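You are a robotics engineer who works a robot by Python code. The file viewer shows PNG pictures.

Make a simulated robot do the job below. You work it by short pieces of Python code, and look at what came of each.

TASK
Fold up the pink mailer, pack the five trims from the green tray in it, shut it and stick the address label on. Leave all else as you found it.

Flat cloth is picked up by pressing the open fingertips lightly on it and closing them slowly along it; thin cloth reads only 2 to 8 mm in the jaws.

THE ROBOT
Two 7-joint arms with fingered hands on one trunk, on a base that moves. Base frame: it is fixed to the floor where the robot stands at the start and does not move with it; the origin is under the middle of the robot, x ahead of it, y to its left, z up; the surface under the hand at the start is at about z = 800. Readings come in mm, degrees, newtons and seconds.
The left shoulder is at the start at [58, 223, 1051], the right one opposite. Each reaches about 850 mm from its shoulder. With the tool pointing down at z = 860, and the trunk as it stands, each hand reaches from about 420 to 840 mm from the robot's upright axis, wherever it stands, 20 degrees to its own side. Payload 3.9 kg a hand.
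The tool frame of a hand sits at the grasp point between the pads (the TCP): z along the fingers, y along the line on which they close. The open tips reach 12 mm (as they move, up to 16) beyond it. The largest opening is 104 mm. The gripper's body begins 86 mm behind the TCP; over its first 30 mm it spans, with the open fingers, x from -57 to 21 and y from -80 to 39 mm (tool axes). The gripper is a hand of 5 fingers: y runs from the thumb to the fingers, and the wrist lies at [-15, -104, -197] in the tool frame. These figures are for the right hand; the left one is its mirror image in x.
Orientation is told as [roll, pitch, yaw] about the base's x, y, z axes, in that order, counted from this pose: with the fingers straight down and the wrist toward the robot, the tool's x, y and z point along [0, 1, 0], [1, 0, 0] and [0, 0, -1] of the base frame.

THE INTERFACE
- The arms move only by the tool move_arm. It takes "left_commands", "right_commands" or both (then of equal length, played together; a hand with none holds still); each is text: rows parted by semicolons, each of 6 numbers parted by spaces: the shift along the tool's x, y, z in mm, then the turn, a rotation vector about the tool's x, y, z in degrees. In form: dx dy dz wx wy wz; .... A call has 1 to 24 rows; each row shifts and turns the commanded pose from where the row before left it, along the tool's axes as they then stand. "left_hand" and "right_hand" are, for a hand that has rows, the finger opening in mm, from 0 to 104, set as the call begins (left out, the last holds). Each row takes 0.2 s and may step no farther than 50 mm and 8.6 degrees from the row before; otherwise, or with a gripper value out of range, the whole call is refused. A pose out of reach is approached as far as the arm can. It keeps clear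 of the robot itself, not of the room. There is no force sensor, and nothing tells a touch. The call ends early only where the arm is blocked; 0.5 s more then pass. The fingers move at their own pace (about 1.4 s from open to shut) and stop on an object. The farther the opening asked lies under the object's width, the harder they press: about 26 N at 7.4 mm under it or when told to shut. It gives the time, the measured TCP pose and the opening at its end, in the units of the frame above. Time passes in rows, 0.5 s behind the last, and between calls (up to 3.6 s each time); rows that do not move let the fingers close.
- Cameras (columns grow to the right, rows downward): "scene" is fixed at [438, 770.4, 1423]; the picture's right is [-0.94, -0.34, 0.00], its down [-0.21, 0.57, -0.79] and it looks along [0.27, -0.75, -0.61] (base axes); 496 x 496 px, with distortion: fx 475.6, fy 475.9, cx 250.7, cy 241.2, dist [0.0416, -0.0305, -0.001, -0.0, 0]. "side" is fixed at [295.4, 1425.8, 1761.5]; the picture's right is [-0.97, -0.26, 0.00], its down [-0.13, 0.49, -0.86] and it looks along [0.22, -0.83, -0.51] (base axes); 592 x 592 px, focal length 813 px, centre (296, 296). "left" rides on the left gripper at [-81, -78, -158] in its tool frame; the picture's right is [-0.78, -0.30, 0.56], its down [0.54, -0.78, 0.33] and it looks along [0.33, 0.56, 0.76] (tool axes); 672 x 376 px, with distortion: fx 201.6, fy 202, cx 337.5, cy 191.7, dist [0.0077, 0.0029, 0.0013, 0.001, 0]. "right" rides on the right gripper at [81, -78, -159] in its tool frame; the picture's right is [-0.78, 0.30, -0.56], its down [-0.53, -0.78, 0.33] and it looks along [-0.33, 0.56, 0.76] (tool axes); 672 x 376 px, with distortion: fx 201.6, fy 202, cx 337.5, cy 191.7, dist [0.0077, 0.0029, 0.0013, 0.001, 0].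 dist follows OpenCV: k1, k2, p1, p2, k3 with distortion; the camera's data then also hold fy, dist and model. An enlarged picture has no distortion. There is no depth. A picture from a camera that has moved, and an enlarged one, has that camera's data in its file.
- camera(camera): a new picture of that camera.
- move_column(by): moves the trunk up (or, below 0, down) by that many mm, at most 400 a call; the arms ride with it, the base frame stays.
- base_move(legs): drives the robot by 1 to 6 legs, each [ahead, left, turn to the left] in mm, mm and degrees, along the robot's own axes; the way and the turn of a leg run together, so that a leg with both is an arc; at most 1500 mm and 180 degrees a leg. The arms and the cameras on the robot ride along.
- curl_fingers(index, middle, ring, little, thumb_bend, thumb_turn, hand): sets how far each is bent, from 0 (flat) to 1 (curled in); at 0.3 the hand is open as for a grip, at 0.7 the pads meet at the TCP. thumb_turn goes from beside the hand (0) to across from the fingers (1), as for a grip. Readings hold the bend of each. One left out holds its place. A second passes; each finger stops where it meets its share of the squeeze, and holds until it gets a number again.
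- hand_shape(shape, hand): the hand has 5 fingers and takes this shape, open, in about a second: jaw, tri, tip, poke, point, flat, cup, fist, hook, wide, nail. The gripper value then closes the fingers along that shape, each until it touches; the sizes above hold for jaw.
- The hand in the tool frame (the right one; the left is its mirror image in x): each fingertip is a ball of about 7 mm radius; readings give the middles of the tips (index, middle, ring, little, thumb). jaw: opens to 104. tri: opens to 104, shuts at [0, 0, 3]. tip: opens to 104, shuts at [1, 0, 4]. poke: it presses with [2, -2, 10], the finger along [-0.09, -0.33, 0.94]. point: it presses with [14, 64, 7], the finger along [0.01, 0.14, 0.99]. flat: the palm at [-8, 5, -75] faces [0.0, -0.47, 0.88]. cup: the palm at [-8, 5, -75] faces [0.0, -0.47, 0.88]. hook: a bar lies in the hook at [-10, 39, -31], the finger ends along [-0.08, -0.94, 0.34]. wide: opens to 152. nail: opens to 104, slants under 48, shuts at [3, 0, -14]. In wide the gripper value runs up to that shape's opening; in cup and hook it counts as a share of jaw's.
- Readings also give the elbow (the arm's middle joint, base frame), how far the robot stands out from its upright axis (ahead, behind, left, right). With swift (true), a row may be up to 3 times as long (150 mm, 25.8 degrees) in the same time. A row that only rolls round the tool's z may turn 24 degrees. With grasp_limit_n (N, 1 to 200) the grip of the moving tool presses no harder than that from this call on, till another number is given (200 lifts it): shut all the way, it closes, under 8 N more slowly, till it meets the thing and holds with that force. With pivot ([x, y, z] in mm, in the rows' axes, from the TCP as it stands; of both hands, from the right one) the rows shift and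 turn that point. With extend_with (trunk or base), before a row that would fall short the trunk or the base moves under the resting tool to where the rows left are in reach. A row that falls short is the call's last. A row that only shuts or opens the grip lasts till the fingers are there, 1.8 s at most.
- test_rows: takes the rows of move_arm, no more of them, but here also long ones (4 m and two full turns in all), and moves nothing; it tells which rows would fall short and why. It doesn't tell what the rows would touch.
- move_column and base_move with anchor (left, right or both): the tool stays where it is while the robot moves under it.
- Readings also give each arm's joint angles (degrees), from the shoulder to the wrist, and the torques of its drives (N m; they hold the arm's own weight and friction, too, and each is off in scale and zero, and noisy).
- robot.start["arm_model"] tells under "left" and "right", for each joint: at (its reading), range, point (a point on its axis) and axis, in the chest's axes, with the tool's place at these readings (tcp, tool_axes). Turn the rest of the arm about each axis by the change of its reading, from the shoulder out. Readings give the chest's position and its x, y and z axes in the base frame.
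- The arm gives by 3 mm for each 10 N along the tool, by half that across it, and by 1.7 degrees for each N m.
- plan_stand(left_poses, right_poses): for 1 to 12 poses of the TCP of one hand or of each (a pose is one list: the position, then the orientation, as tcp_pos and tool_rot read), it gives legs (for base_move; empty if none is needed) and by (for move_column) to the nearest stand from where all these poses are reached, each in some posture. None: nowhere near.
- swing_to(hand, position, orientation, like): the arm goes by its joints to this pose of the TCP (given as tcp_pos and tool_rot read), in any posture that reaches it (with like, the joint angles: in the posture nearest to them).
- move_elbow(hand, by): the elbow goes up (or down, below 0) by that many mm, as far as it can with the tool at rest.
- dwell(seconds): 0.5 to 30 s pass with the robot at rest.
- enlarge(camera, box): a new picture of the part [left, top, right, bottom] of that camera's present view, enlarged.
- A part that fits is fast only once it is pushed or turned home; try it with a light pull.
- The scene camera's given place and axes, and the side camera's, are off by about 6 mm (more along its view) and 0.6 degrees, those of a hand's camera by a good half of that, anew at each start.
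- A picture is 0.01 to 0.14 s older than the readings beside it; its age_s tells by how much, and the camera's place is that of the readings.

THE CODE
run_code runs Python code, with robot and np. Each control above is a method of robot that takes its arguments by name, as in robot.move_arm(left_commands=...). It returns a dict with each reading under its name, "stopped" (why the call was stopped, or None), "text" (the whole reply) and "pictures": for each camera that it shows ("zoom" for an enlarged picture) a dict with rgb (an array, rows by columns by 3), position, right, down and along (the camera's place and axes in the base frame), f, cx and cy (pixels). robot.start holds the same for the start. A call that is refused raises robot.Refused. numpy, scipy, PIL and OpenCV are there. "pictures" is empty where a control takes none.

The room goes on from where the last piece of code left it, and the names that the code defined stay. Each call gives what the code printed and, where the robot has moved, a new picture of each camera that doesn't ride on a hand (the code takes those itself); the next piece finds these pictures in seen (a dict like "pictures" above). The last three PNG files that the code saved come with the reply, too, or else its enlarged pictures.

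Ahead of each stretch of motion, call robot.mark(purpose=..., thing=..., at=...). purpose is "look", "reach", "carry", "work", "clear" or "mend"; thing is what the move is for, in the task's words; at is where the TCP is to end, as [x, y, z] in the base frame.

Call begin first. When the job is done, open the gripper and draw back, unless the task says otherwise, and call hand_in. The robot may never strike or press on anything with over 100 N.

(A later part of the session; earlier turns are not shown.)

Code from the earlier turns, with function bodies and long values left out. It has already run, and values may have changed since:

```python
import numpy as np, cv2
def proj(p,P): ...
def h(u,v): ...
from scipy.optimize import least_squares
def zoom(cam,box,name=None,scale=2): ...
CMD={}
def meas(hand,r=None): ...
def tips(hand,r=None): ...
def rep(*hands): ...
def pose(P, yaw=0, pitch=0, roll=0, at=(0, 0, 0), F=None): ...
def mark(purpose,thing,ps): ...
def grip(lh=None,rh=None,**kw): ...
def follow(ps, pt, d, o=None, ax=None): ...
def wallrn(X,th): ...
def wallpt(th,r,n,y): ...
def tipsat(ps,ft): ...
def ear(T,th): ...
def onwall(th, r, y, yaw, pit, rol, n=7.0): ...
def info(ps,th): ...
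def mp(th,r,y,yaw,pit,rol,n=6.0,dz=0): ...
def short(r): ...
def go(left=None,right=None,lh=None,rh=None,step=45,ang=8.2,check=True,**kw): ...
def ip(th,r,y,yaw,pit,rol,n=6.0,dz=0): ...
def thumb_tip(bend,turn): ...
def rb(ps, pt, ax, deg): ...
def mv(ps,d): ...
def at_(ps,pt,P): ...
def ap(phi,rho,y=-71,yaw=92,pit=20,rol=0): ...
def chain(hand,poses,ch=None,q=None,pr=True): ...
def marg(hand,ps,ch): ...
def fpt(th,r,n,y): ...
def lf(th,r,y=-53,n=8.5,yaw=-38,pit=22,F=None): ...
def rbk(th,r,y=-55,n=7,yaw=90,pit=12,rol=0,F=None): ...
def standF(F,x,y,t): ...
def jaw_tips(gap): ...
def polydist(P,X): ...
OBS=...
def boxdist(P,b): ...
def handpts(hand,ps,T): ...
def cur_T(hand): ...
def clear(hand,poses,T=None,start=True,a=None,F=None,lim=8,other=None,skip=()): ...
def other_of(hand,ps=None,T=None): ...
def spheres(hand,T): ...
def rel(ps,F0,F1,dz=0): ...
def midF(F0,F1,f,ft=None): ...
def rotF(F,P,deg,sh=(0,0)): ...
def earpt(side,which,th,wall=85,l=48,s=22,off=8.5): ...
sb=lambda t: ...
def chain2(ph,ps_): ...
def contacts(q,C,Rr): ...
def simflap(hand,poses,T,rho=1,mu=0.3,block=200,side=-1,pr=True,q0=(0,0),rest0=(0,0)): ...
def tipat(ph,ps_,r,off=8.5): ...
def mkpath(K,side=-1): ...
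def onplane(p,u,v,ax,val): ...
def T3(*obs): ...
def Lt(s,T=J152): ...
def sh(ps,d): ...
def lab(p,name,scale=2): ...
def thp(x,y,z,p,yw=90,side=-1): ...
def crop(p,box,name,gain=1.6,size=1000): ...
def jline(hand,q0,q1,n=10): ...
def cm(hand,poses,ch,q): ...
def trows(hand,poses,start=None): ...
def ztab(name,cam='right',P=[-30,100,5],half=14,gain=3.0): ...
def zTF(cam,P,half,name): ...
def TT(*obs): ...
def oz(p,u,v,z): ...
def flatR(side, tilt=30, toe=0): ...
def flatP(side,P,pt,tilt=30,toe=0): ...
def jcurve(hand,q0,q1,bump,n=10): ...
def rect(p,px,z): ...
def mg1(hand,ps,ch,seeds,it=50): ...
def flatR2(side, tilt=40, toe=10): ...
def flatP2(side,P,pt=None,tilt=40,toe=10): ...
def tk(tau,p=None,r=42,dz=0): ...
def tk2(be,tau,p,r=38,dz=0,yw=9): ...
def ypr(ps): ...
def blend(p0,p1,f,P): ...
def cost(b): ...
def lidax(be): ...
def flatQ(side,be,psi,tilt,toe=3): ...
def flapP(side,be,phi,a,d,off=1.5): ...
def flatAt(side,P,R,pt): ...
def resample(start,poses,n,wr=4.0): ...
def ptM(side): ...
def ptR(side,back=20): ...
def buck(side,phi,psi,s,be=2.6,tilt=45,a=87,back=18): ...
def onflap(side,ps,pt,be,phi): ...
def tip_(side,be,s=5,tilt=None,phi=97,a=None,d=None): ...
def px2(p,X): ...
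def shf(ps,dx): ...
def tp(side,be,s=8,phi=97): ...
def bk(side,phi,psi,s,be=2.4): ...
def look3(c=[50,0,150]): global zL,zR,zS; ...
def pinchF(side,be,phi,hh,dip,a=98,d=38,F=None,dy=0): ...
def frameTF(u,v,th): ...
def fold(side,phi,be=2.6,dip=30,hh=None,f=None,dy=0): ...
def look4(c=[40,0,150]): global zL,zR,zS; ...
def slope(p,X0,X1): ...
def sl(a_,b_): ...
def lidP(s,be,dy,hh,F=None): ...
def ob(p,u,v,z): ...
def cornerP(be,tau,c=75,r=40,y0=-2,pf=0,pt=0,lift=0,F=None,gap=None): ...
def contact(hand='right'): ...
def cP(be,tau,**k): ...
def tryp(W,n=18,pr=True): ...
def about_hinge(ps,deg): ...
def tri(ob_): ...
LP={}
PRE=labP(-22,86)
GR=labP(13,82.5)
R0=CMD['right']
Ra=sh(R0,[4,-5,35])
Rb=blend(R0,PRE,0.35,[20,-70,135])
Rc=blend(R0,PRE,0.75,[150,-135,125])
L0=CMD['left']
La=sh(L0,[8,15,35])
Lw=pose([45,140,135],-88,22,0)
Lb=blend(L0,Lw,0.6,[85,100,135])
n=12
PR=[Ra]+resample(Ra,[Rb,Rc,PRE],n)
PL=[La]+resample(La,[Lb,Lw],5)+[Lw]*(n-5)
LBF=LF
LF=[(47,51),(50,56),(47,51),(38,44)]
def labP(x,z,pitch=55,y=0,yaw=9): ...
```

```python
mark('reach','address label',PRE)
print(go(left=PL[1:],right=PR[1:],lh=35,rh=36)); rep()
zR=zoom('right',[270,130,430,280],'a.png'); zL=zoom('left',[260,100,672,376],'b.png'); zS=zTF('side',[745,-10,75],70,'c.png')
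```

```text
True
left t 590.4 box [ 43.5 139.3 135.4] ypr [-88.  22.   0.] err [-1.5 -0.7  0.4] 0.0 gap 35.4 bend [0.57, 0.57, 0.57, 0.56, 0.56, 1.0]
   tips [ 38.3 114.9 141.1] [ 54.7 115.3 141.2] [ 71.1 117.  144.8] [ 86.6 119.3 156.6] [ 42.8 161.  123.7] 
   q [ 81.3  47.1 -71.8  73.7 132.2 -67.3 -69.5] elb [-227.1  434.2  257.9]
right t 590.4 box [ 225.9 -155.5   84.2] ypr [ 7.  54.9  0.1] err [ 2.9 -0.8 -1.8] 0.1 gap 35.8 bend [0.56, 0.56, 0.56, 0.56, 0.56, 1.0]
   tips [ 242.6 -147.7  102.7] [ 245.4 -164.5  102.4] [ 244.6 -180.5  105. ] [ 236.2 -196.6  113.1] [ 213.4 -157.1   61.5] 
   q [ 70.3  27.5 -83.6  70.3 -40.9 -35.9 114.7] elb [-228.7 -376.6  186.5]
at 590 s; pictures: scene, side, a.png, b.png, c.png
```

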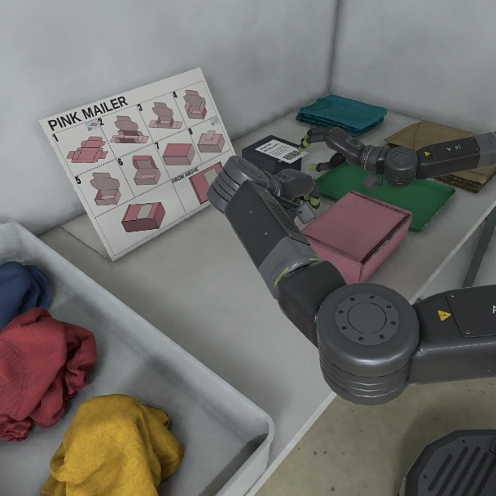

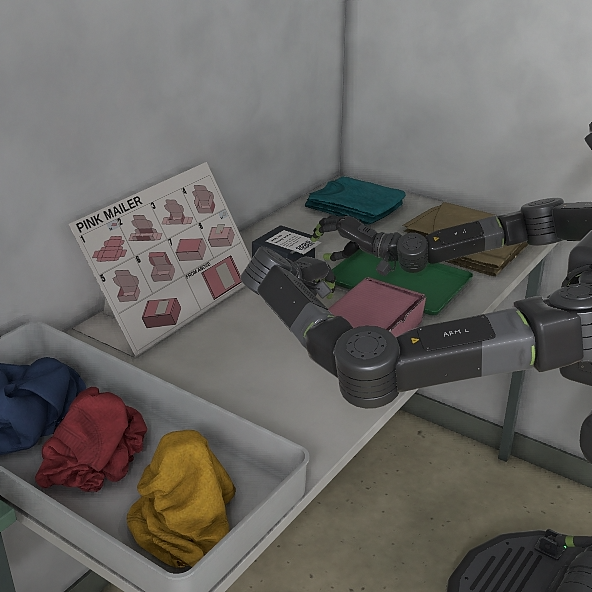

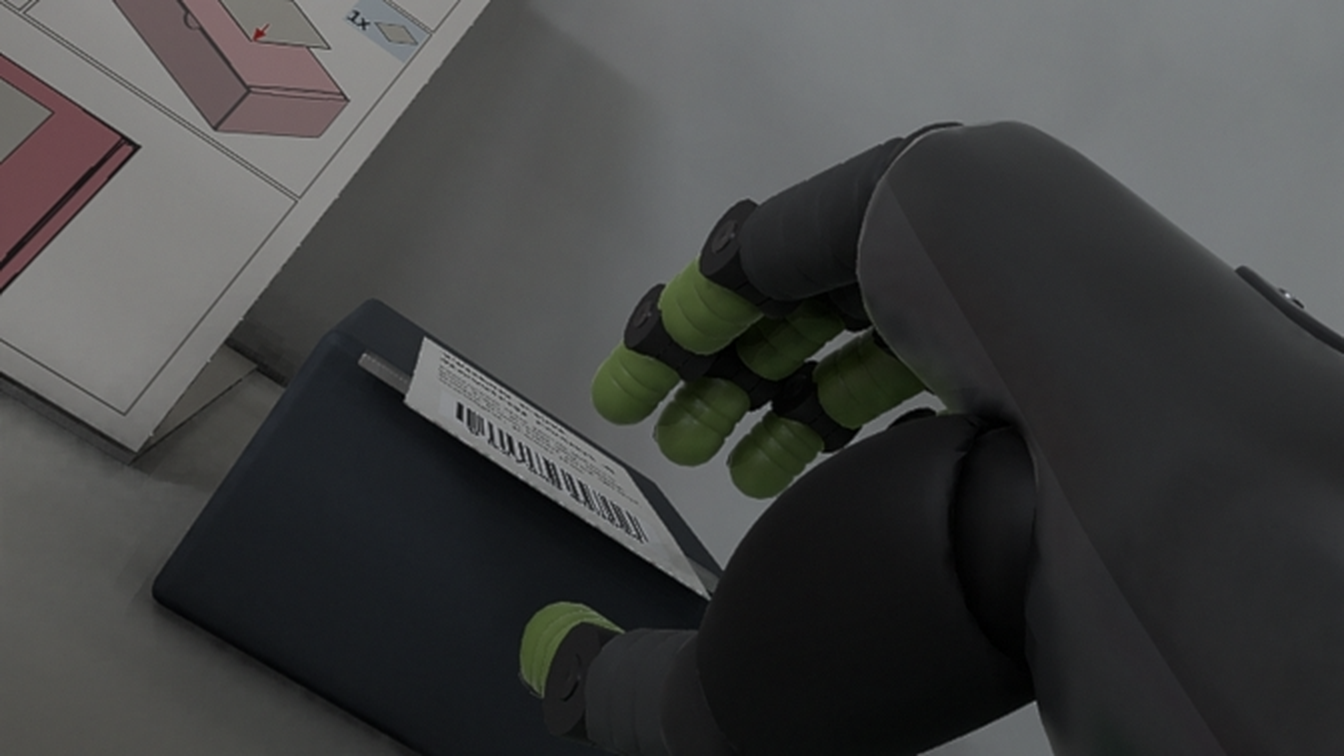

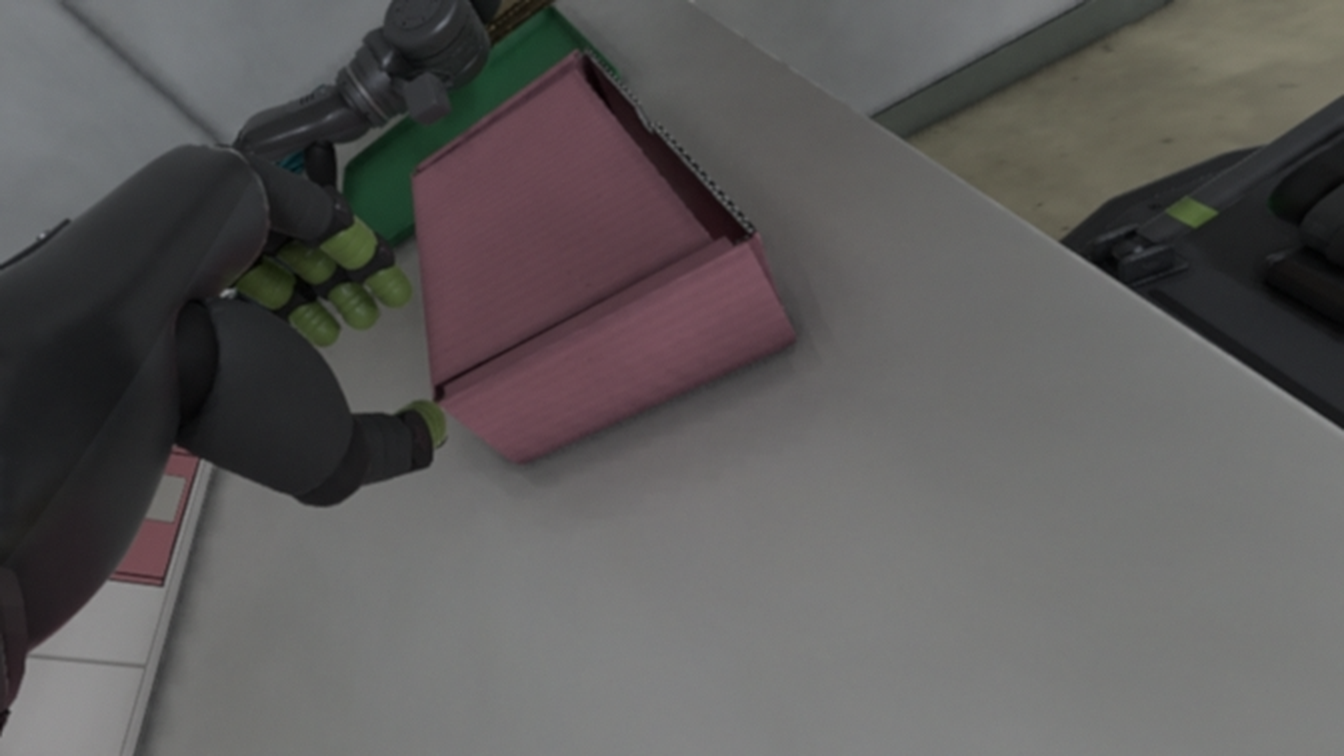

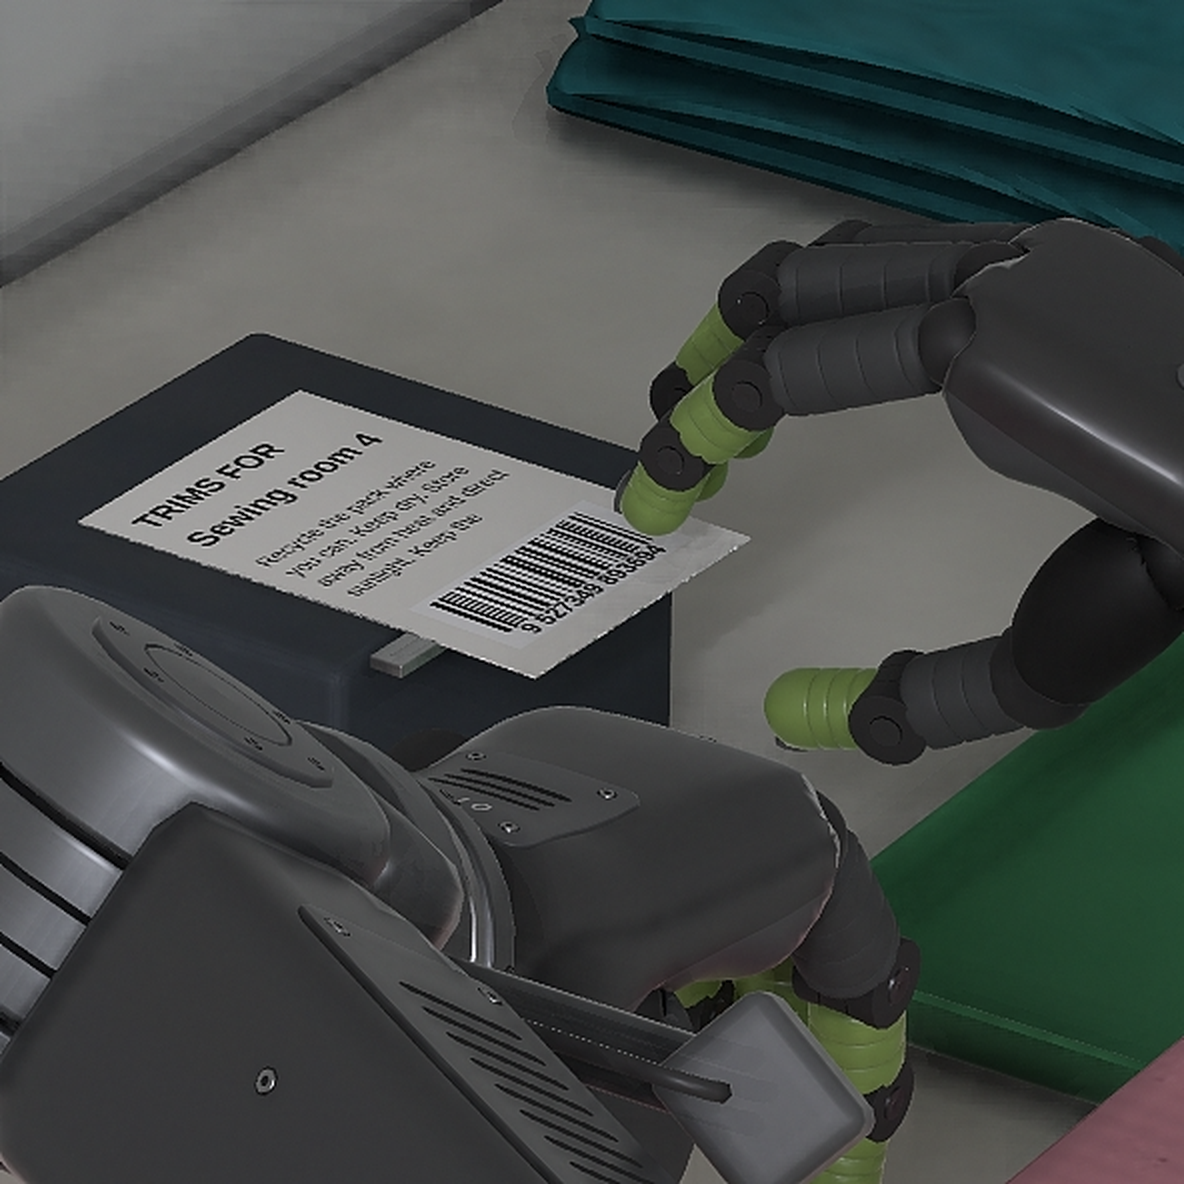

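```python
ob_=[('FL',404,401),('BL',423,337),('BR',617,461),('FR',709,599),('barL',358,362)]
def f(x): return np.concatenate([(proj(zR,LP[k]+LBF.R@x)[0]-h(u,v))*((LP[k]-zR['position'])@zR['along'])/zR['f'] for k,u,v in ob_])
s=least_squares(f,np.zeros(3)); print('label offset seen from hand',s.x.round(1),np.hypot(*s.fun.reshape(-1,2).T).round(1))
T_=tips('right'); print(LBF.l(T_).round(1), LBF.l(meas('right')[0]).round(1))
for nm,i,(uR,vR),(uS,vS) in (('index',0,(627,387),(655,502)),('thumb',4,(562,645),(802,705))):
    print(nm,(proj(zR,T_[i])[0]*2).round(),(uR,vR),(proj(zS,T_[i])[0]*2).round(),(uS,vS))
print([(proj(zS,LP[k])[0]*2).round() for k in ('FL','FR','BL','BR')])
zCard=zoom('right',[225,95,330,195],'a.png')
```

```text
label offset seen from hand [ 4.4  2.3 -1.2] [0.3 0.5 2.  1.3 0.2]
[[ -2.7   7.6 102.7]
 [  0.6  -9.  102.4]
 [  0.3 -25.1 105. ]
 [ -7.5 -41.4 113.1]
 [-31.6  -2.8  61.5]] [-19.1  -0.7  84.2]
index [621. 376.] (627, 387) [632. 500.] (655, 502)
thumb [564. 630.] (562, 645) [779. 704.] (802, 705)
[array([532., 678.]), array([746., 538.]), array([ 78., 521.]), array([298., 390.])]
at 590 s; pictures: a.png
```

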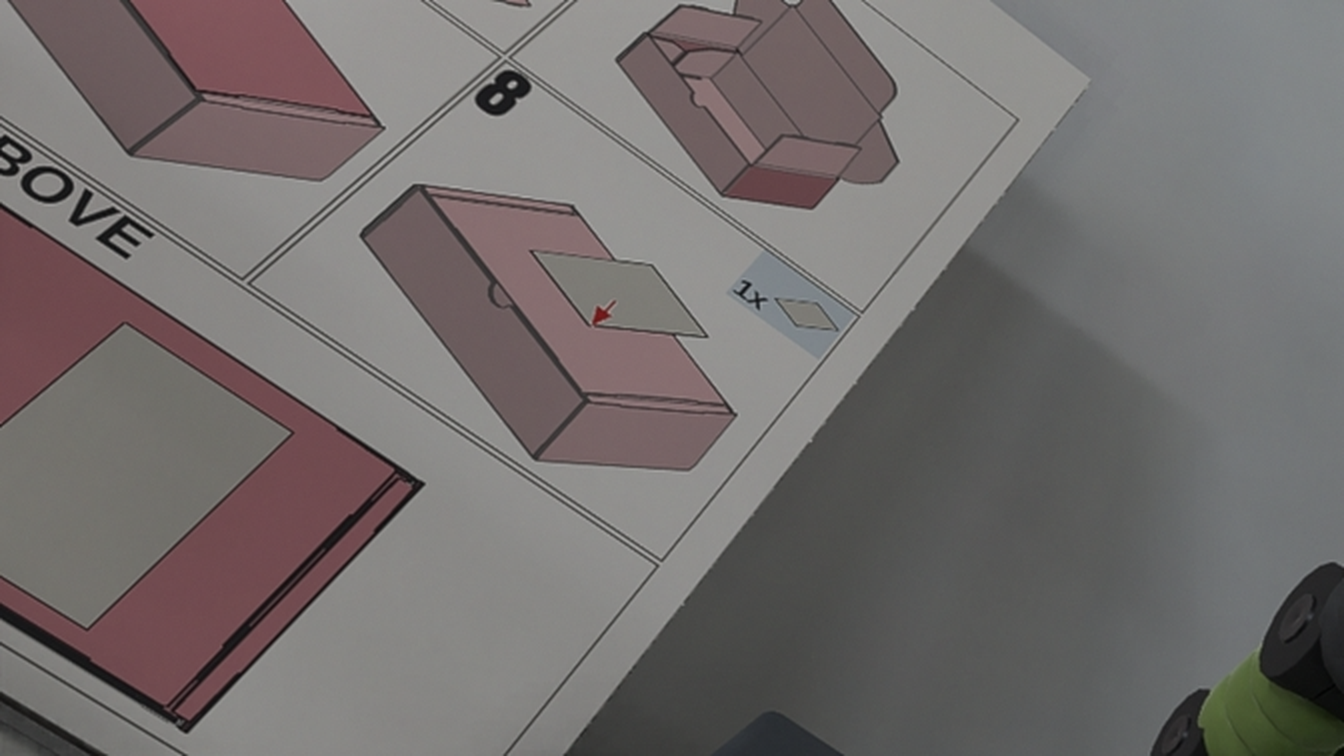

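```python
zCard=zoom('right',[180,105,290,205],'a.png')
```

```text
at 590 s; pictures: a.png
```

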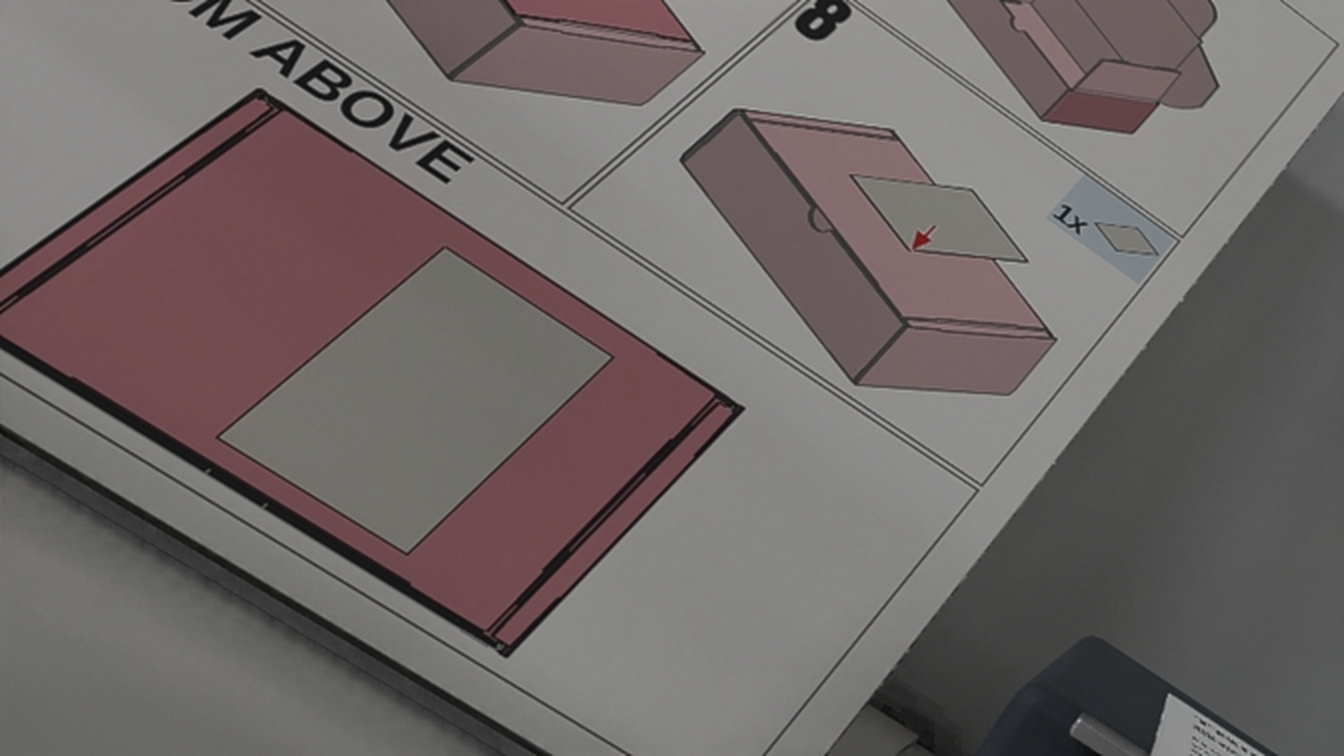

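```python
import cv2
pts=np.array([[261,89],[744,408],[507,657],[236,488],[445,247],[613,357],[407,554],[218,437]],float)
def f(x):
    Hm=np.r_[x[:8],1].reshape(3,3); cx,cy=x[8:10]
    M=np.array([[70.5,108.5],[70.5,-108.5],[-70.5,-108.5],[-69.5,0],[cx+56.3,cy+38.1],[cx+56.3,cy-38.1],[cx-56.3,cy-38.1],[cx-56.3,cy+38.1]])
    q=np.c_[M,np.ones(8)]@Hm.T; return (q[:,:2]/q[:,2:]-pts).ravel()
H0=cv2.getPerspectiveTransform(np.float32([[70.5,108.5],[70.5,-108.5],[-70.5,-108.5],[-70.5,108.5]]),np.float32([[261,89],[744,408],[507,657],[-30,310]]))
s=least_squares(f,np.r_[H0.ravel()[:8],0,-20],x_scale='jac'); print(s.x[8:],np.abs(s.fun).max())
```

```text
[ -0.2 -19.7] 2.159164633708315
at 590 s; pictures: none, as the robot has not moved
```

```python
GRc=labP(14.5,83,y=3)
mark('reach','address label',GRc)
print(go(right=[GRc],step=12))
zR0=zoom('right',[270,130,430,280],'b.png')
grip(rh=0,grasp_limit_n=16); rep('right'); print(LBF.l(tips('right')).round(1))
zR=zoom('right',[270,130,430,280],'a.png'); zS=zTF('side',[765,-10,75],70,'c.png')
```

```text
True
right t 593.4 box [ 260.9 -154.7   82.6] ypr [ 7.  55.3  0.1] err [ 1.3 -1.8 -0.4] 0.3 gap 1.9 bend [0.7, 0.71, 0.71, 0.71, 0.68, 1.0]
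   tips [ 266.9 -148.2   84.4] [ 267.9 -165.    85.8] [ 266.7 -181.9   83.5] [ 258.4 -197.7   93. ] [ 258.5 -155.1   75.2] 
   q [ 70.8  21.  -81.1  56.9 -47.6 -29.7 120.8] elb [-214.5 -339.3  183.4]
[[ 21.6   7.9  84.4]
 [ 23.1  -8.8  85.8]
 [ 22.5 -25.8  83.5]
 [ 14.7 -41.8  93. ]
 [ 13.4   0.7  75.2]]
at 593 s; pictures: scene, side, b.png, a.png, c.png
```

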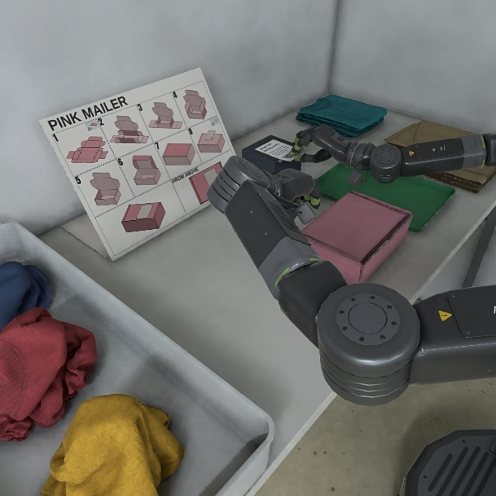

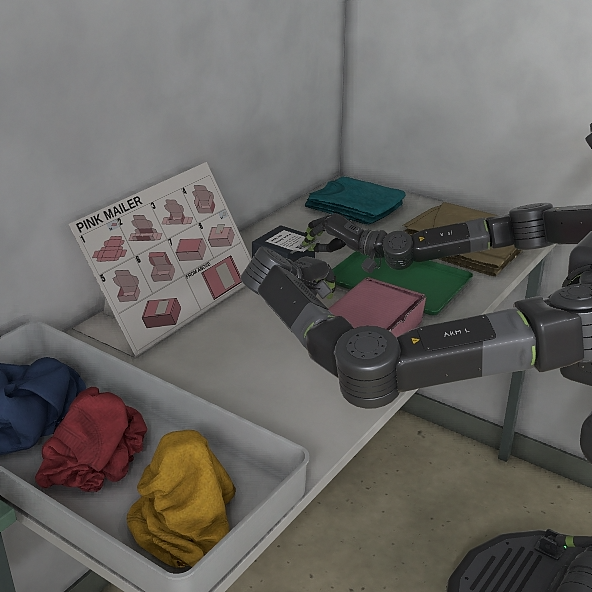

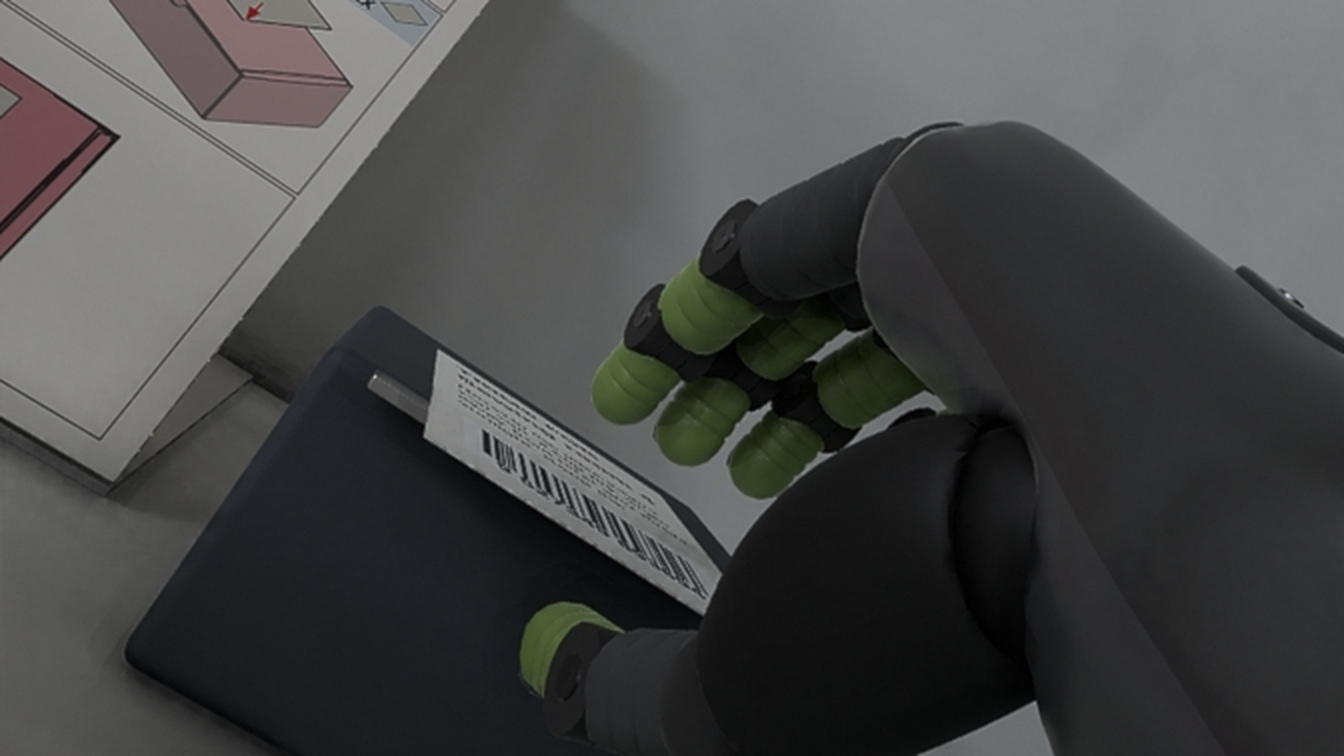

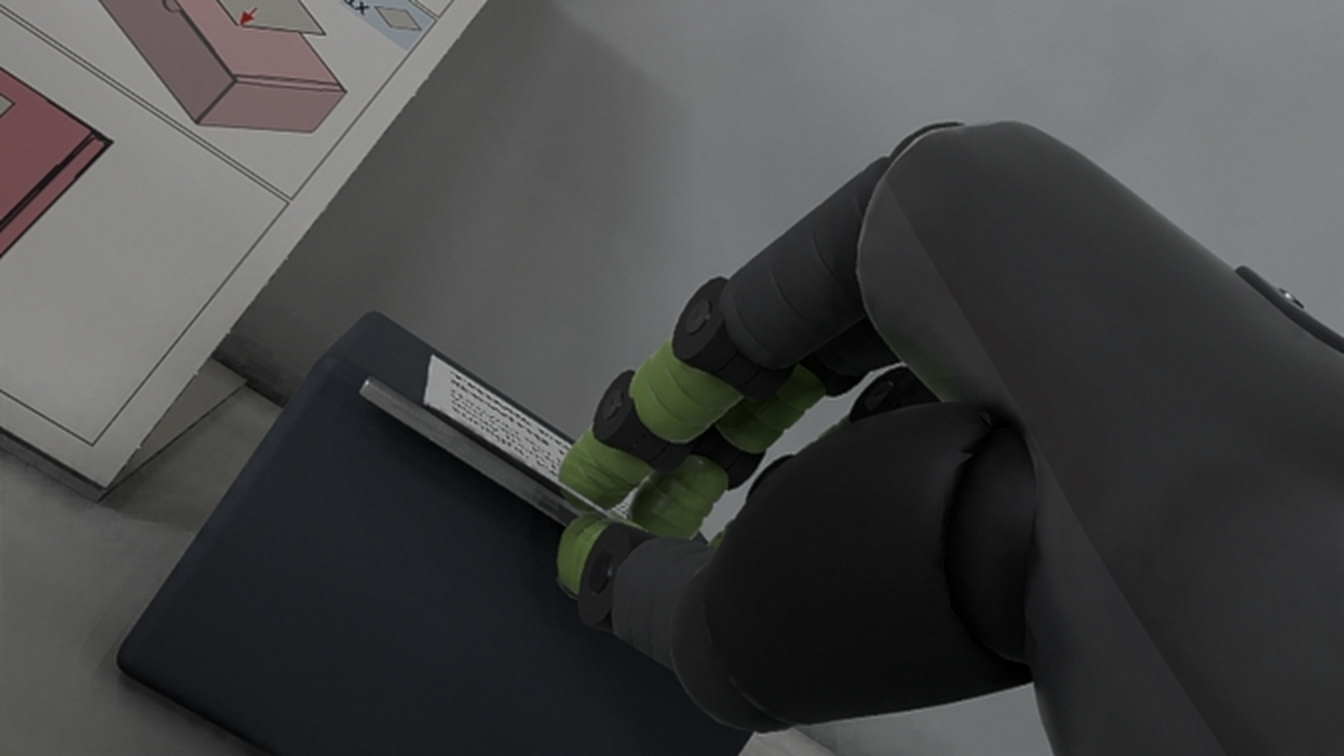

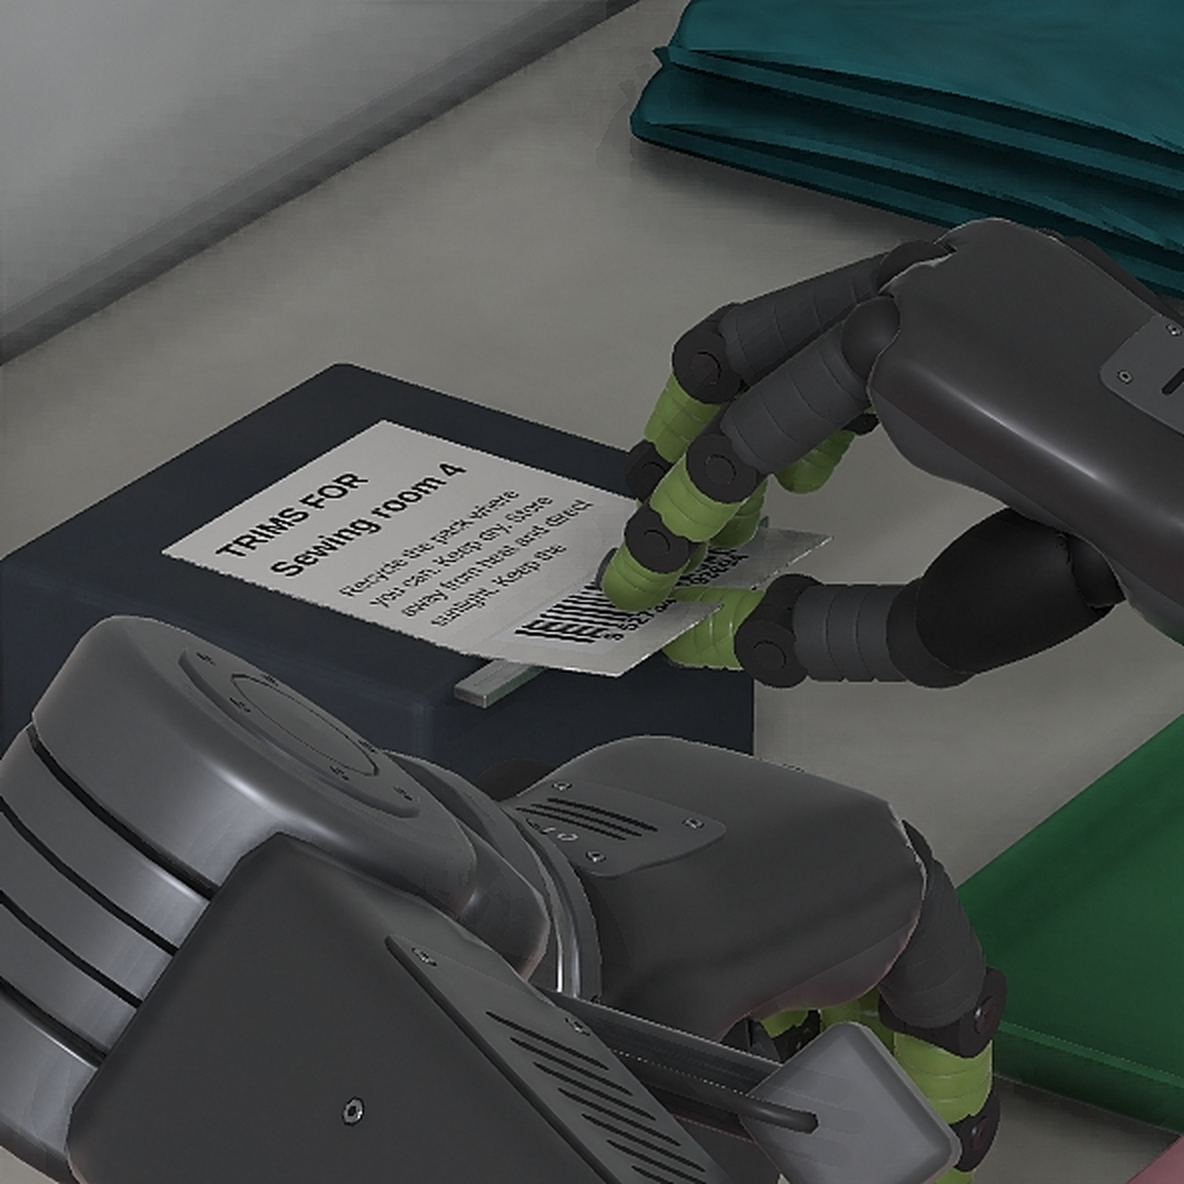

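```python
def peel(dx,dz,pitch=55): return labP(14.5+dx,83+dz,pitch=pitch,y=3)
K1=[peel(2,10),peel(6,21),peel(11,32)]
mark('work','address label',K1[-1])
print(go(right=K1,step=6)); rep('right')
zR=zoom('right',[270,130,430,280],'a.png'); zS=zTF('side',[780,-10,90],80,'c.png'); zC=zTF('scene',[780,-10,90],80,'b.png')
```

```text
True
right t 595.2 box [ 271.1 -153.1  112.8] ypr [ 7.1 54.9  0.1] err [ 0.4  0.2 -2.2] 0.1 gap 0.6 bend [0.71, 0.7, 0.72, 0.72, 0.69, 1.0]
   tips [ 275.4 -145.8  113.2] [ 278.  -163.3  115.9] [ 273.2 -180.5  110.7] [ 268.4 -195.8  122.1] [ 268.9 -153.6  106.9] 
   q [ 74.6  21.1 -82.5  57.2 -40.9 -28.6 116.7] elb [-207.4 -341.   203.4]
at 595 s; pictures: scene, side, a.png, c.png, b.png
```

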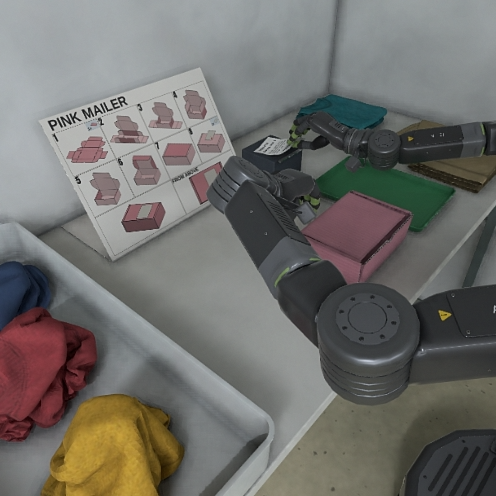

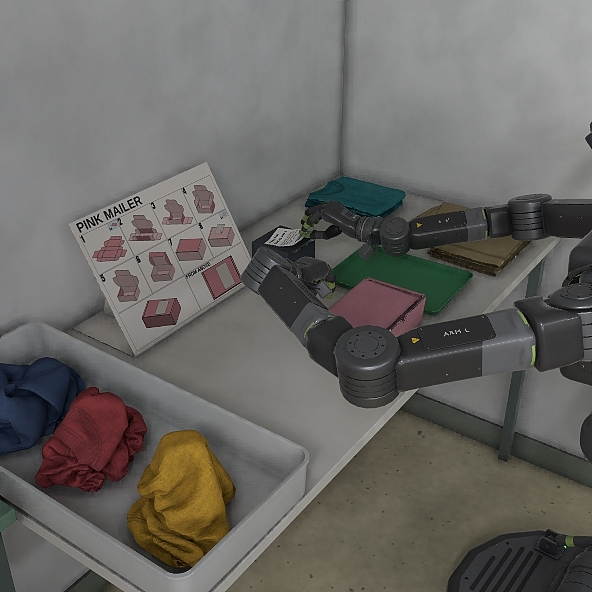

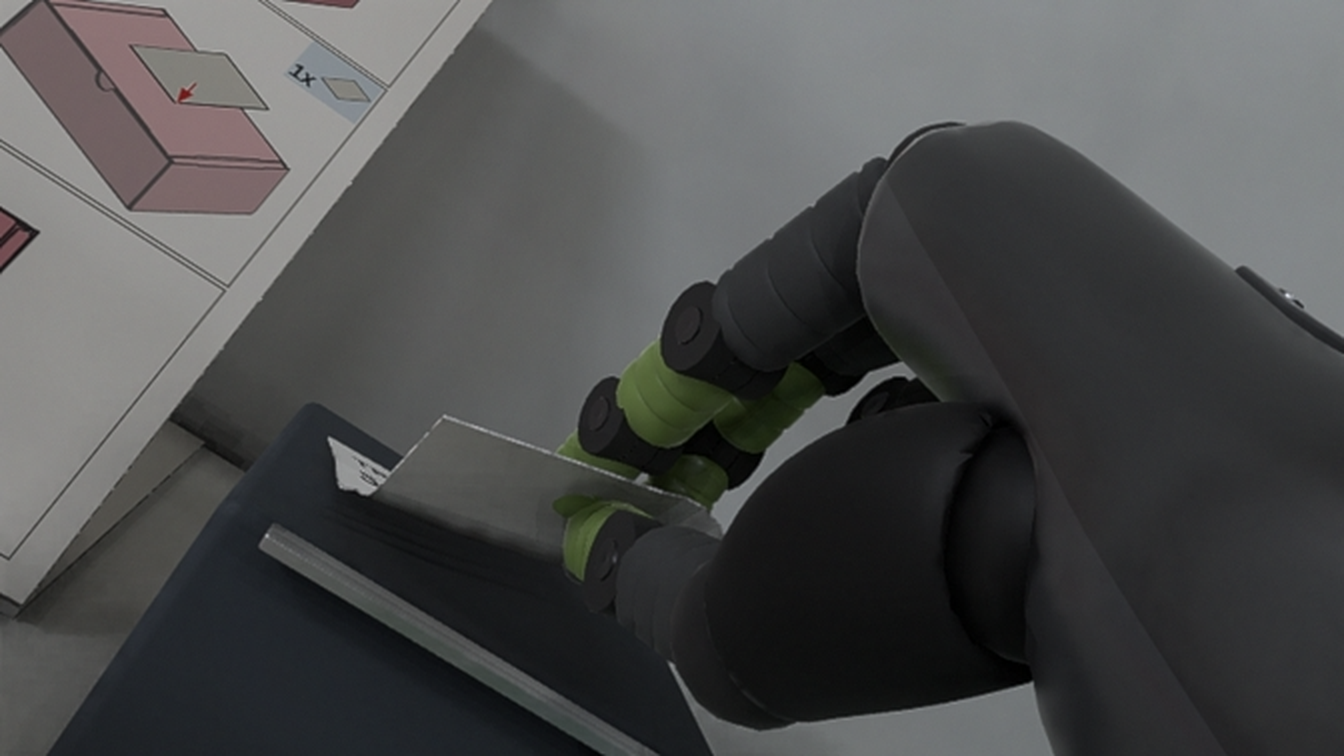

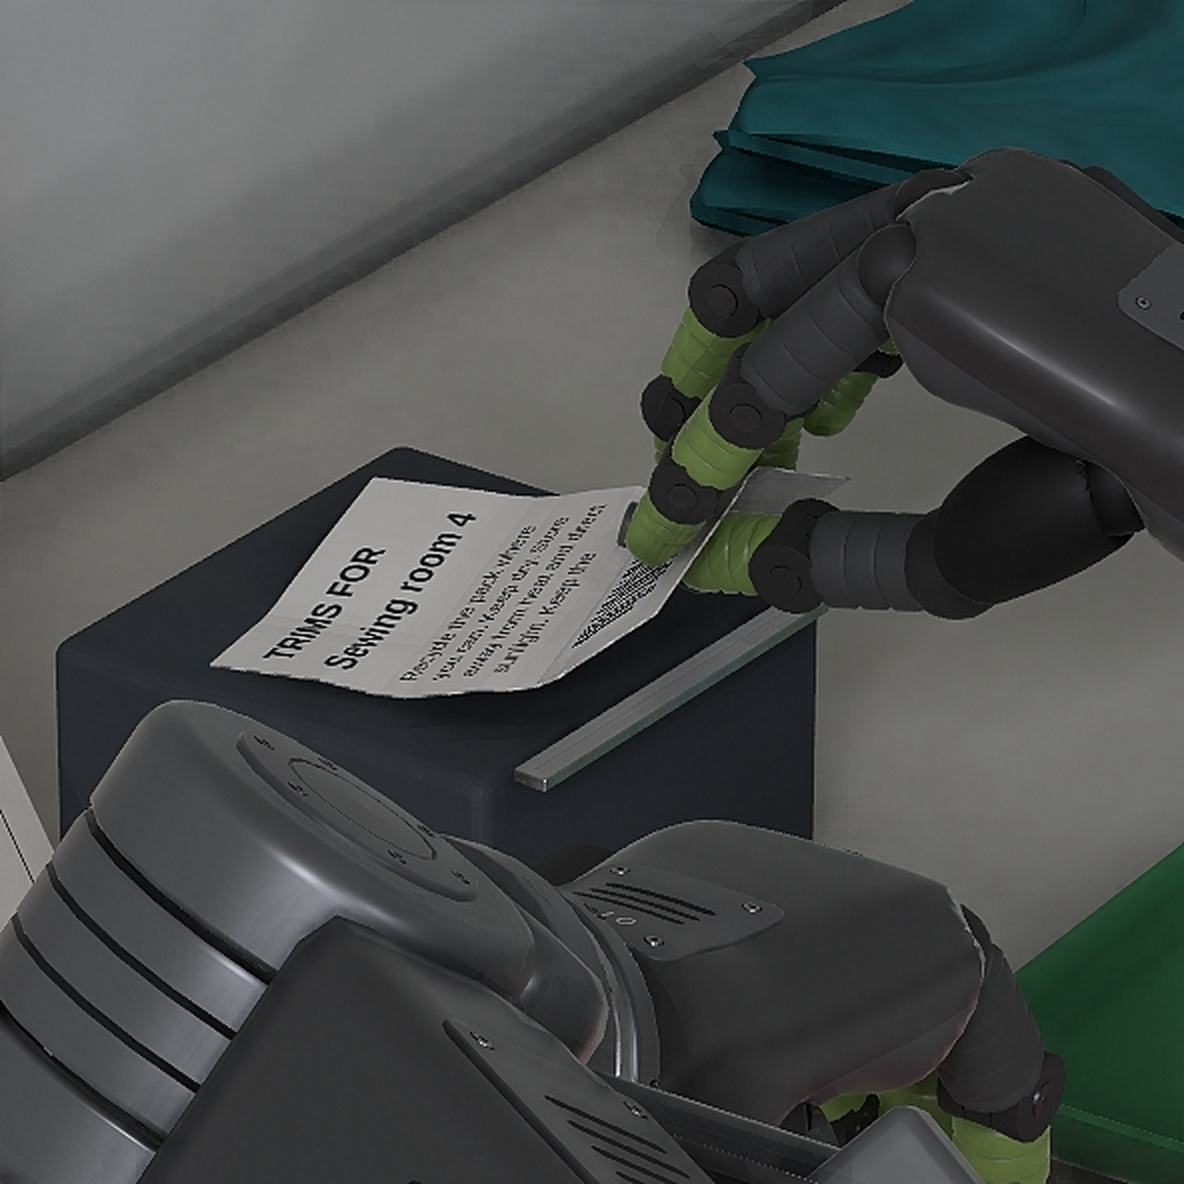

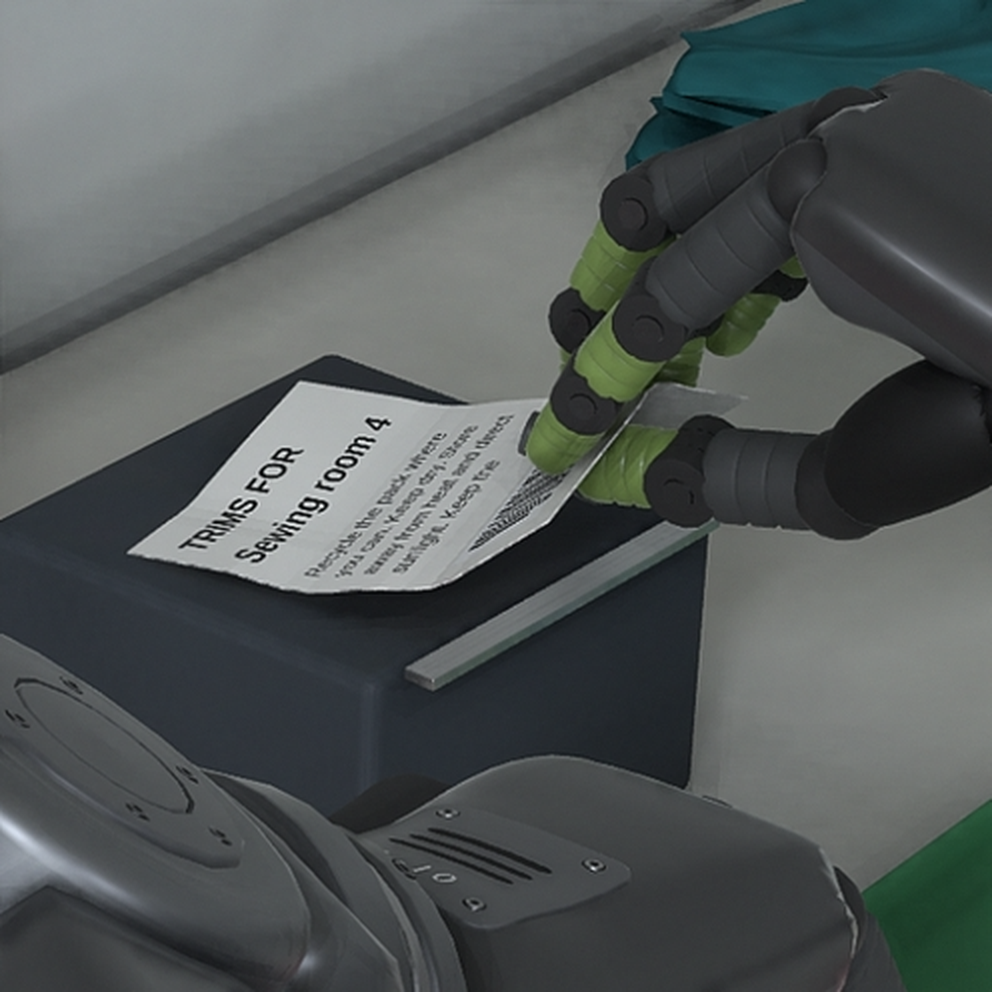

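```python
K2=[peel(18,55),peel(18,80),peel(5,105)]
mark('carry','address label',K2[-1])
print(go(right=K2,step=10)); rep('right')
zR=zoom('right',[270,130,430,280],'a.png'); zS=zTF('side',[770,-10,140],90,'c.png'); zC=zTF('scene',[770,-10,140],90,'b.png')
```

```text
True
right t 597.5 box [ 265.1 -152.2  186. ] ypr [ 7.  54.9  0.1] err [ 0.4  0.8 -2. ] 0.1 gap 0.3 bend [0.71, 0.71, 0.72, 0.72, 0.69, 1.0]
   tips [ 265.9 -142.1  184.2] [ 272.  -162.5  189.1] [ 267.1 -179.6  183.9] [ 262.4 -194.9  195.3] [ 263.6 -151.8  180.2] 
   q [ 83.2  25.2 -86.4  66.3 -23.1 -31.7 104.8] elb [-204.4 -363.5  248.3]
at 598 s; pictures: scene, side, a.png, c.png, b.png
```

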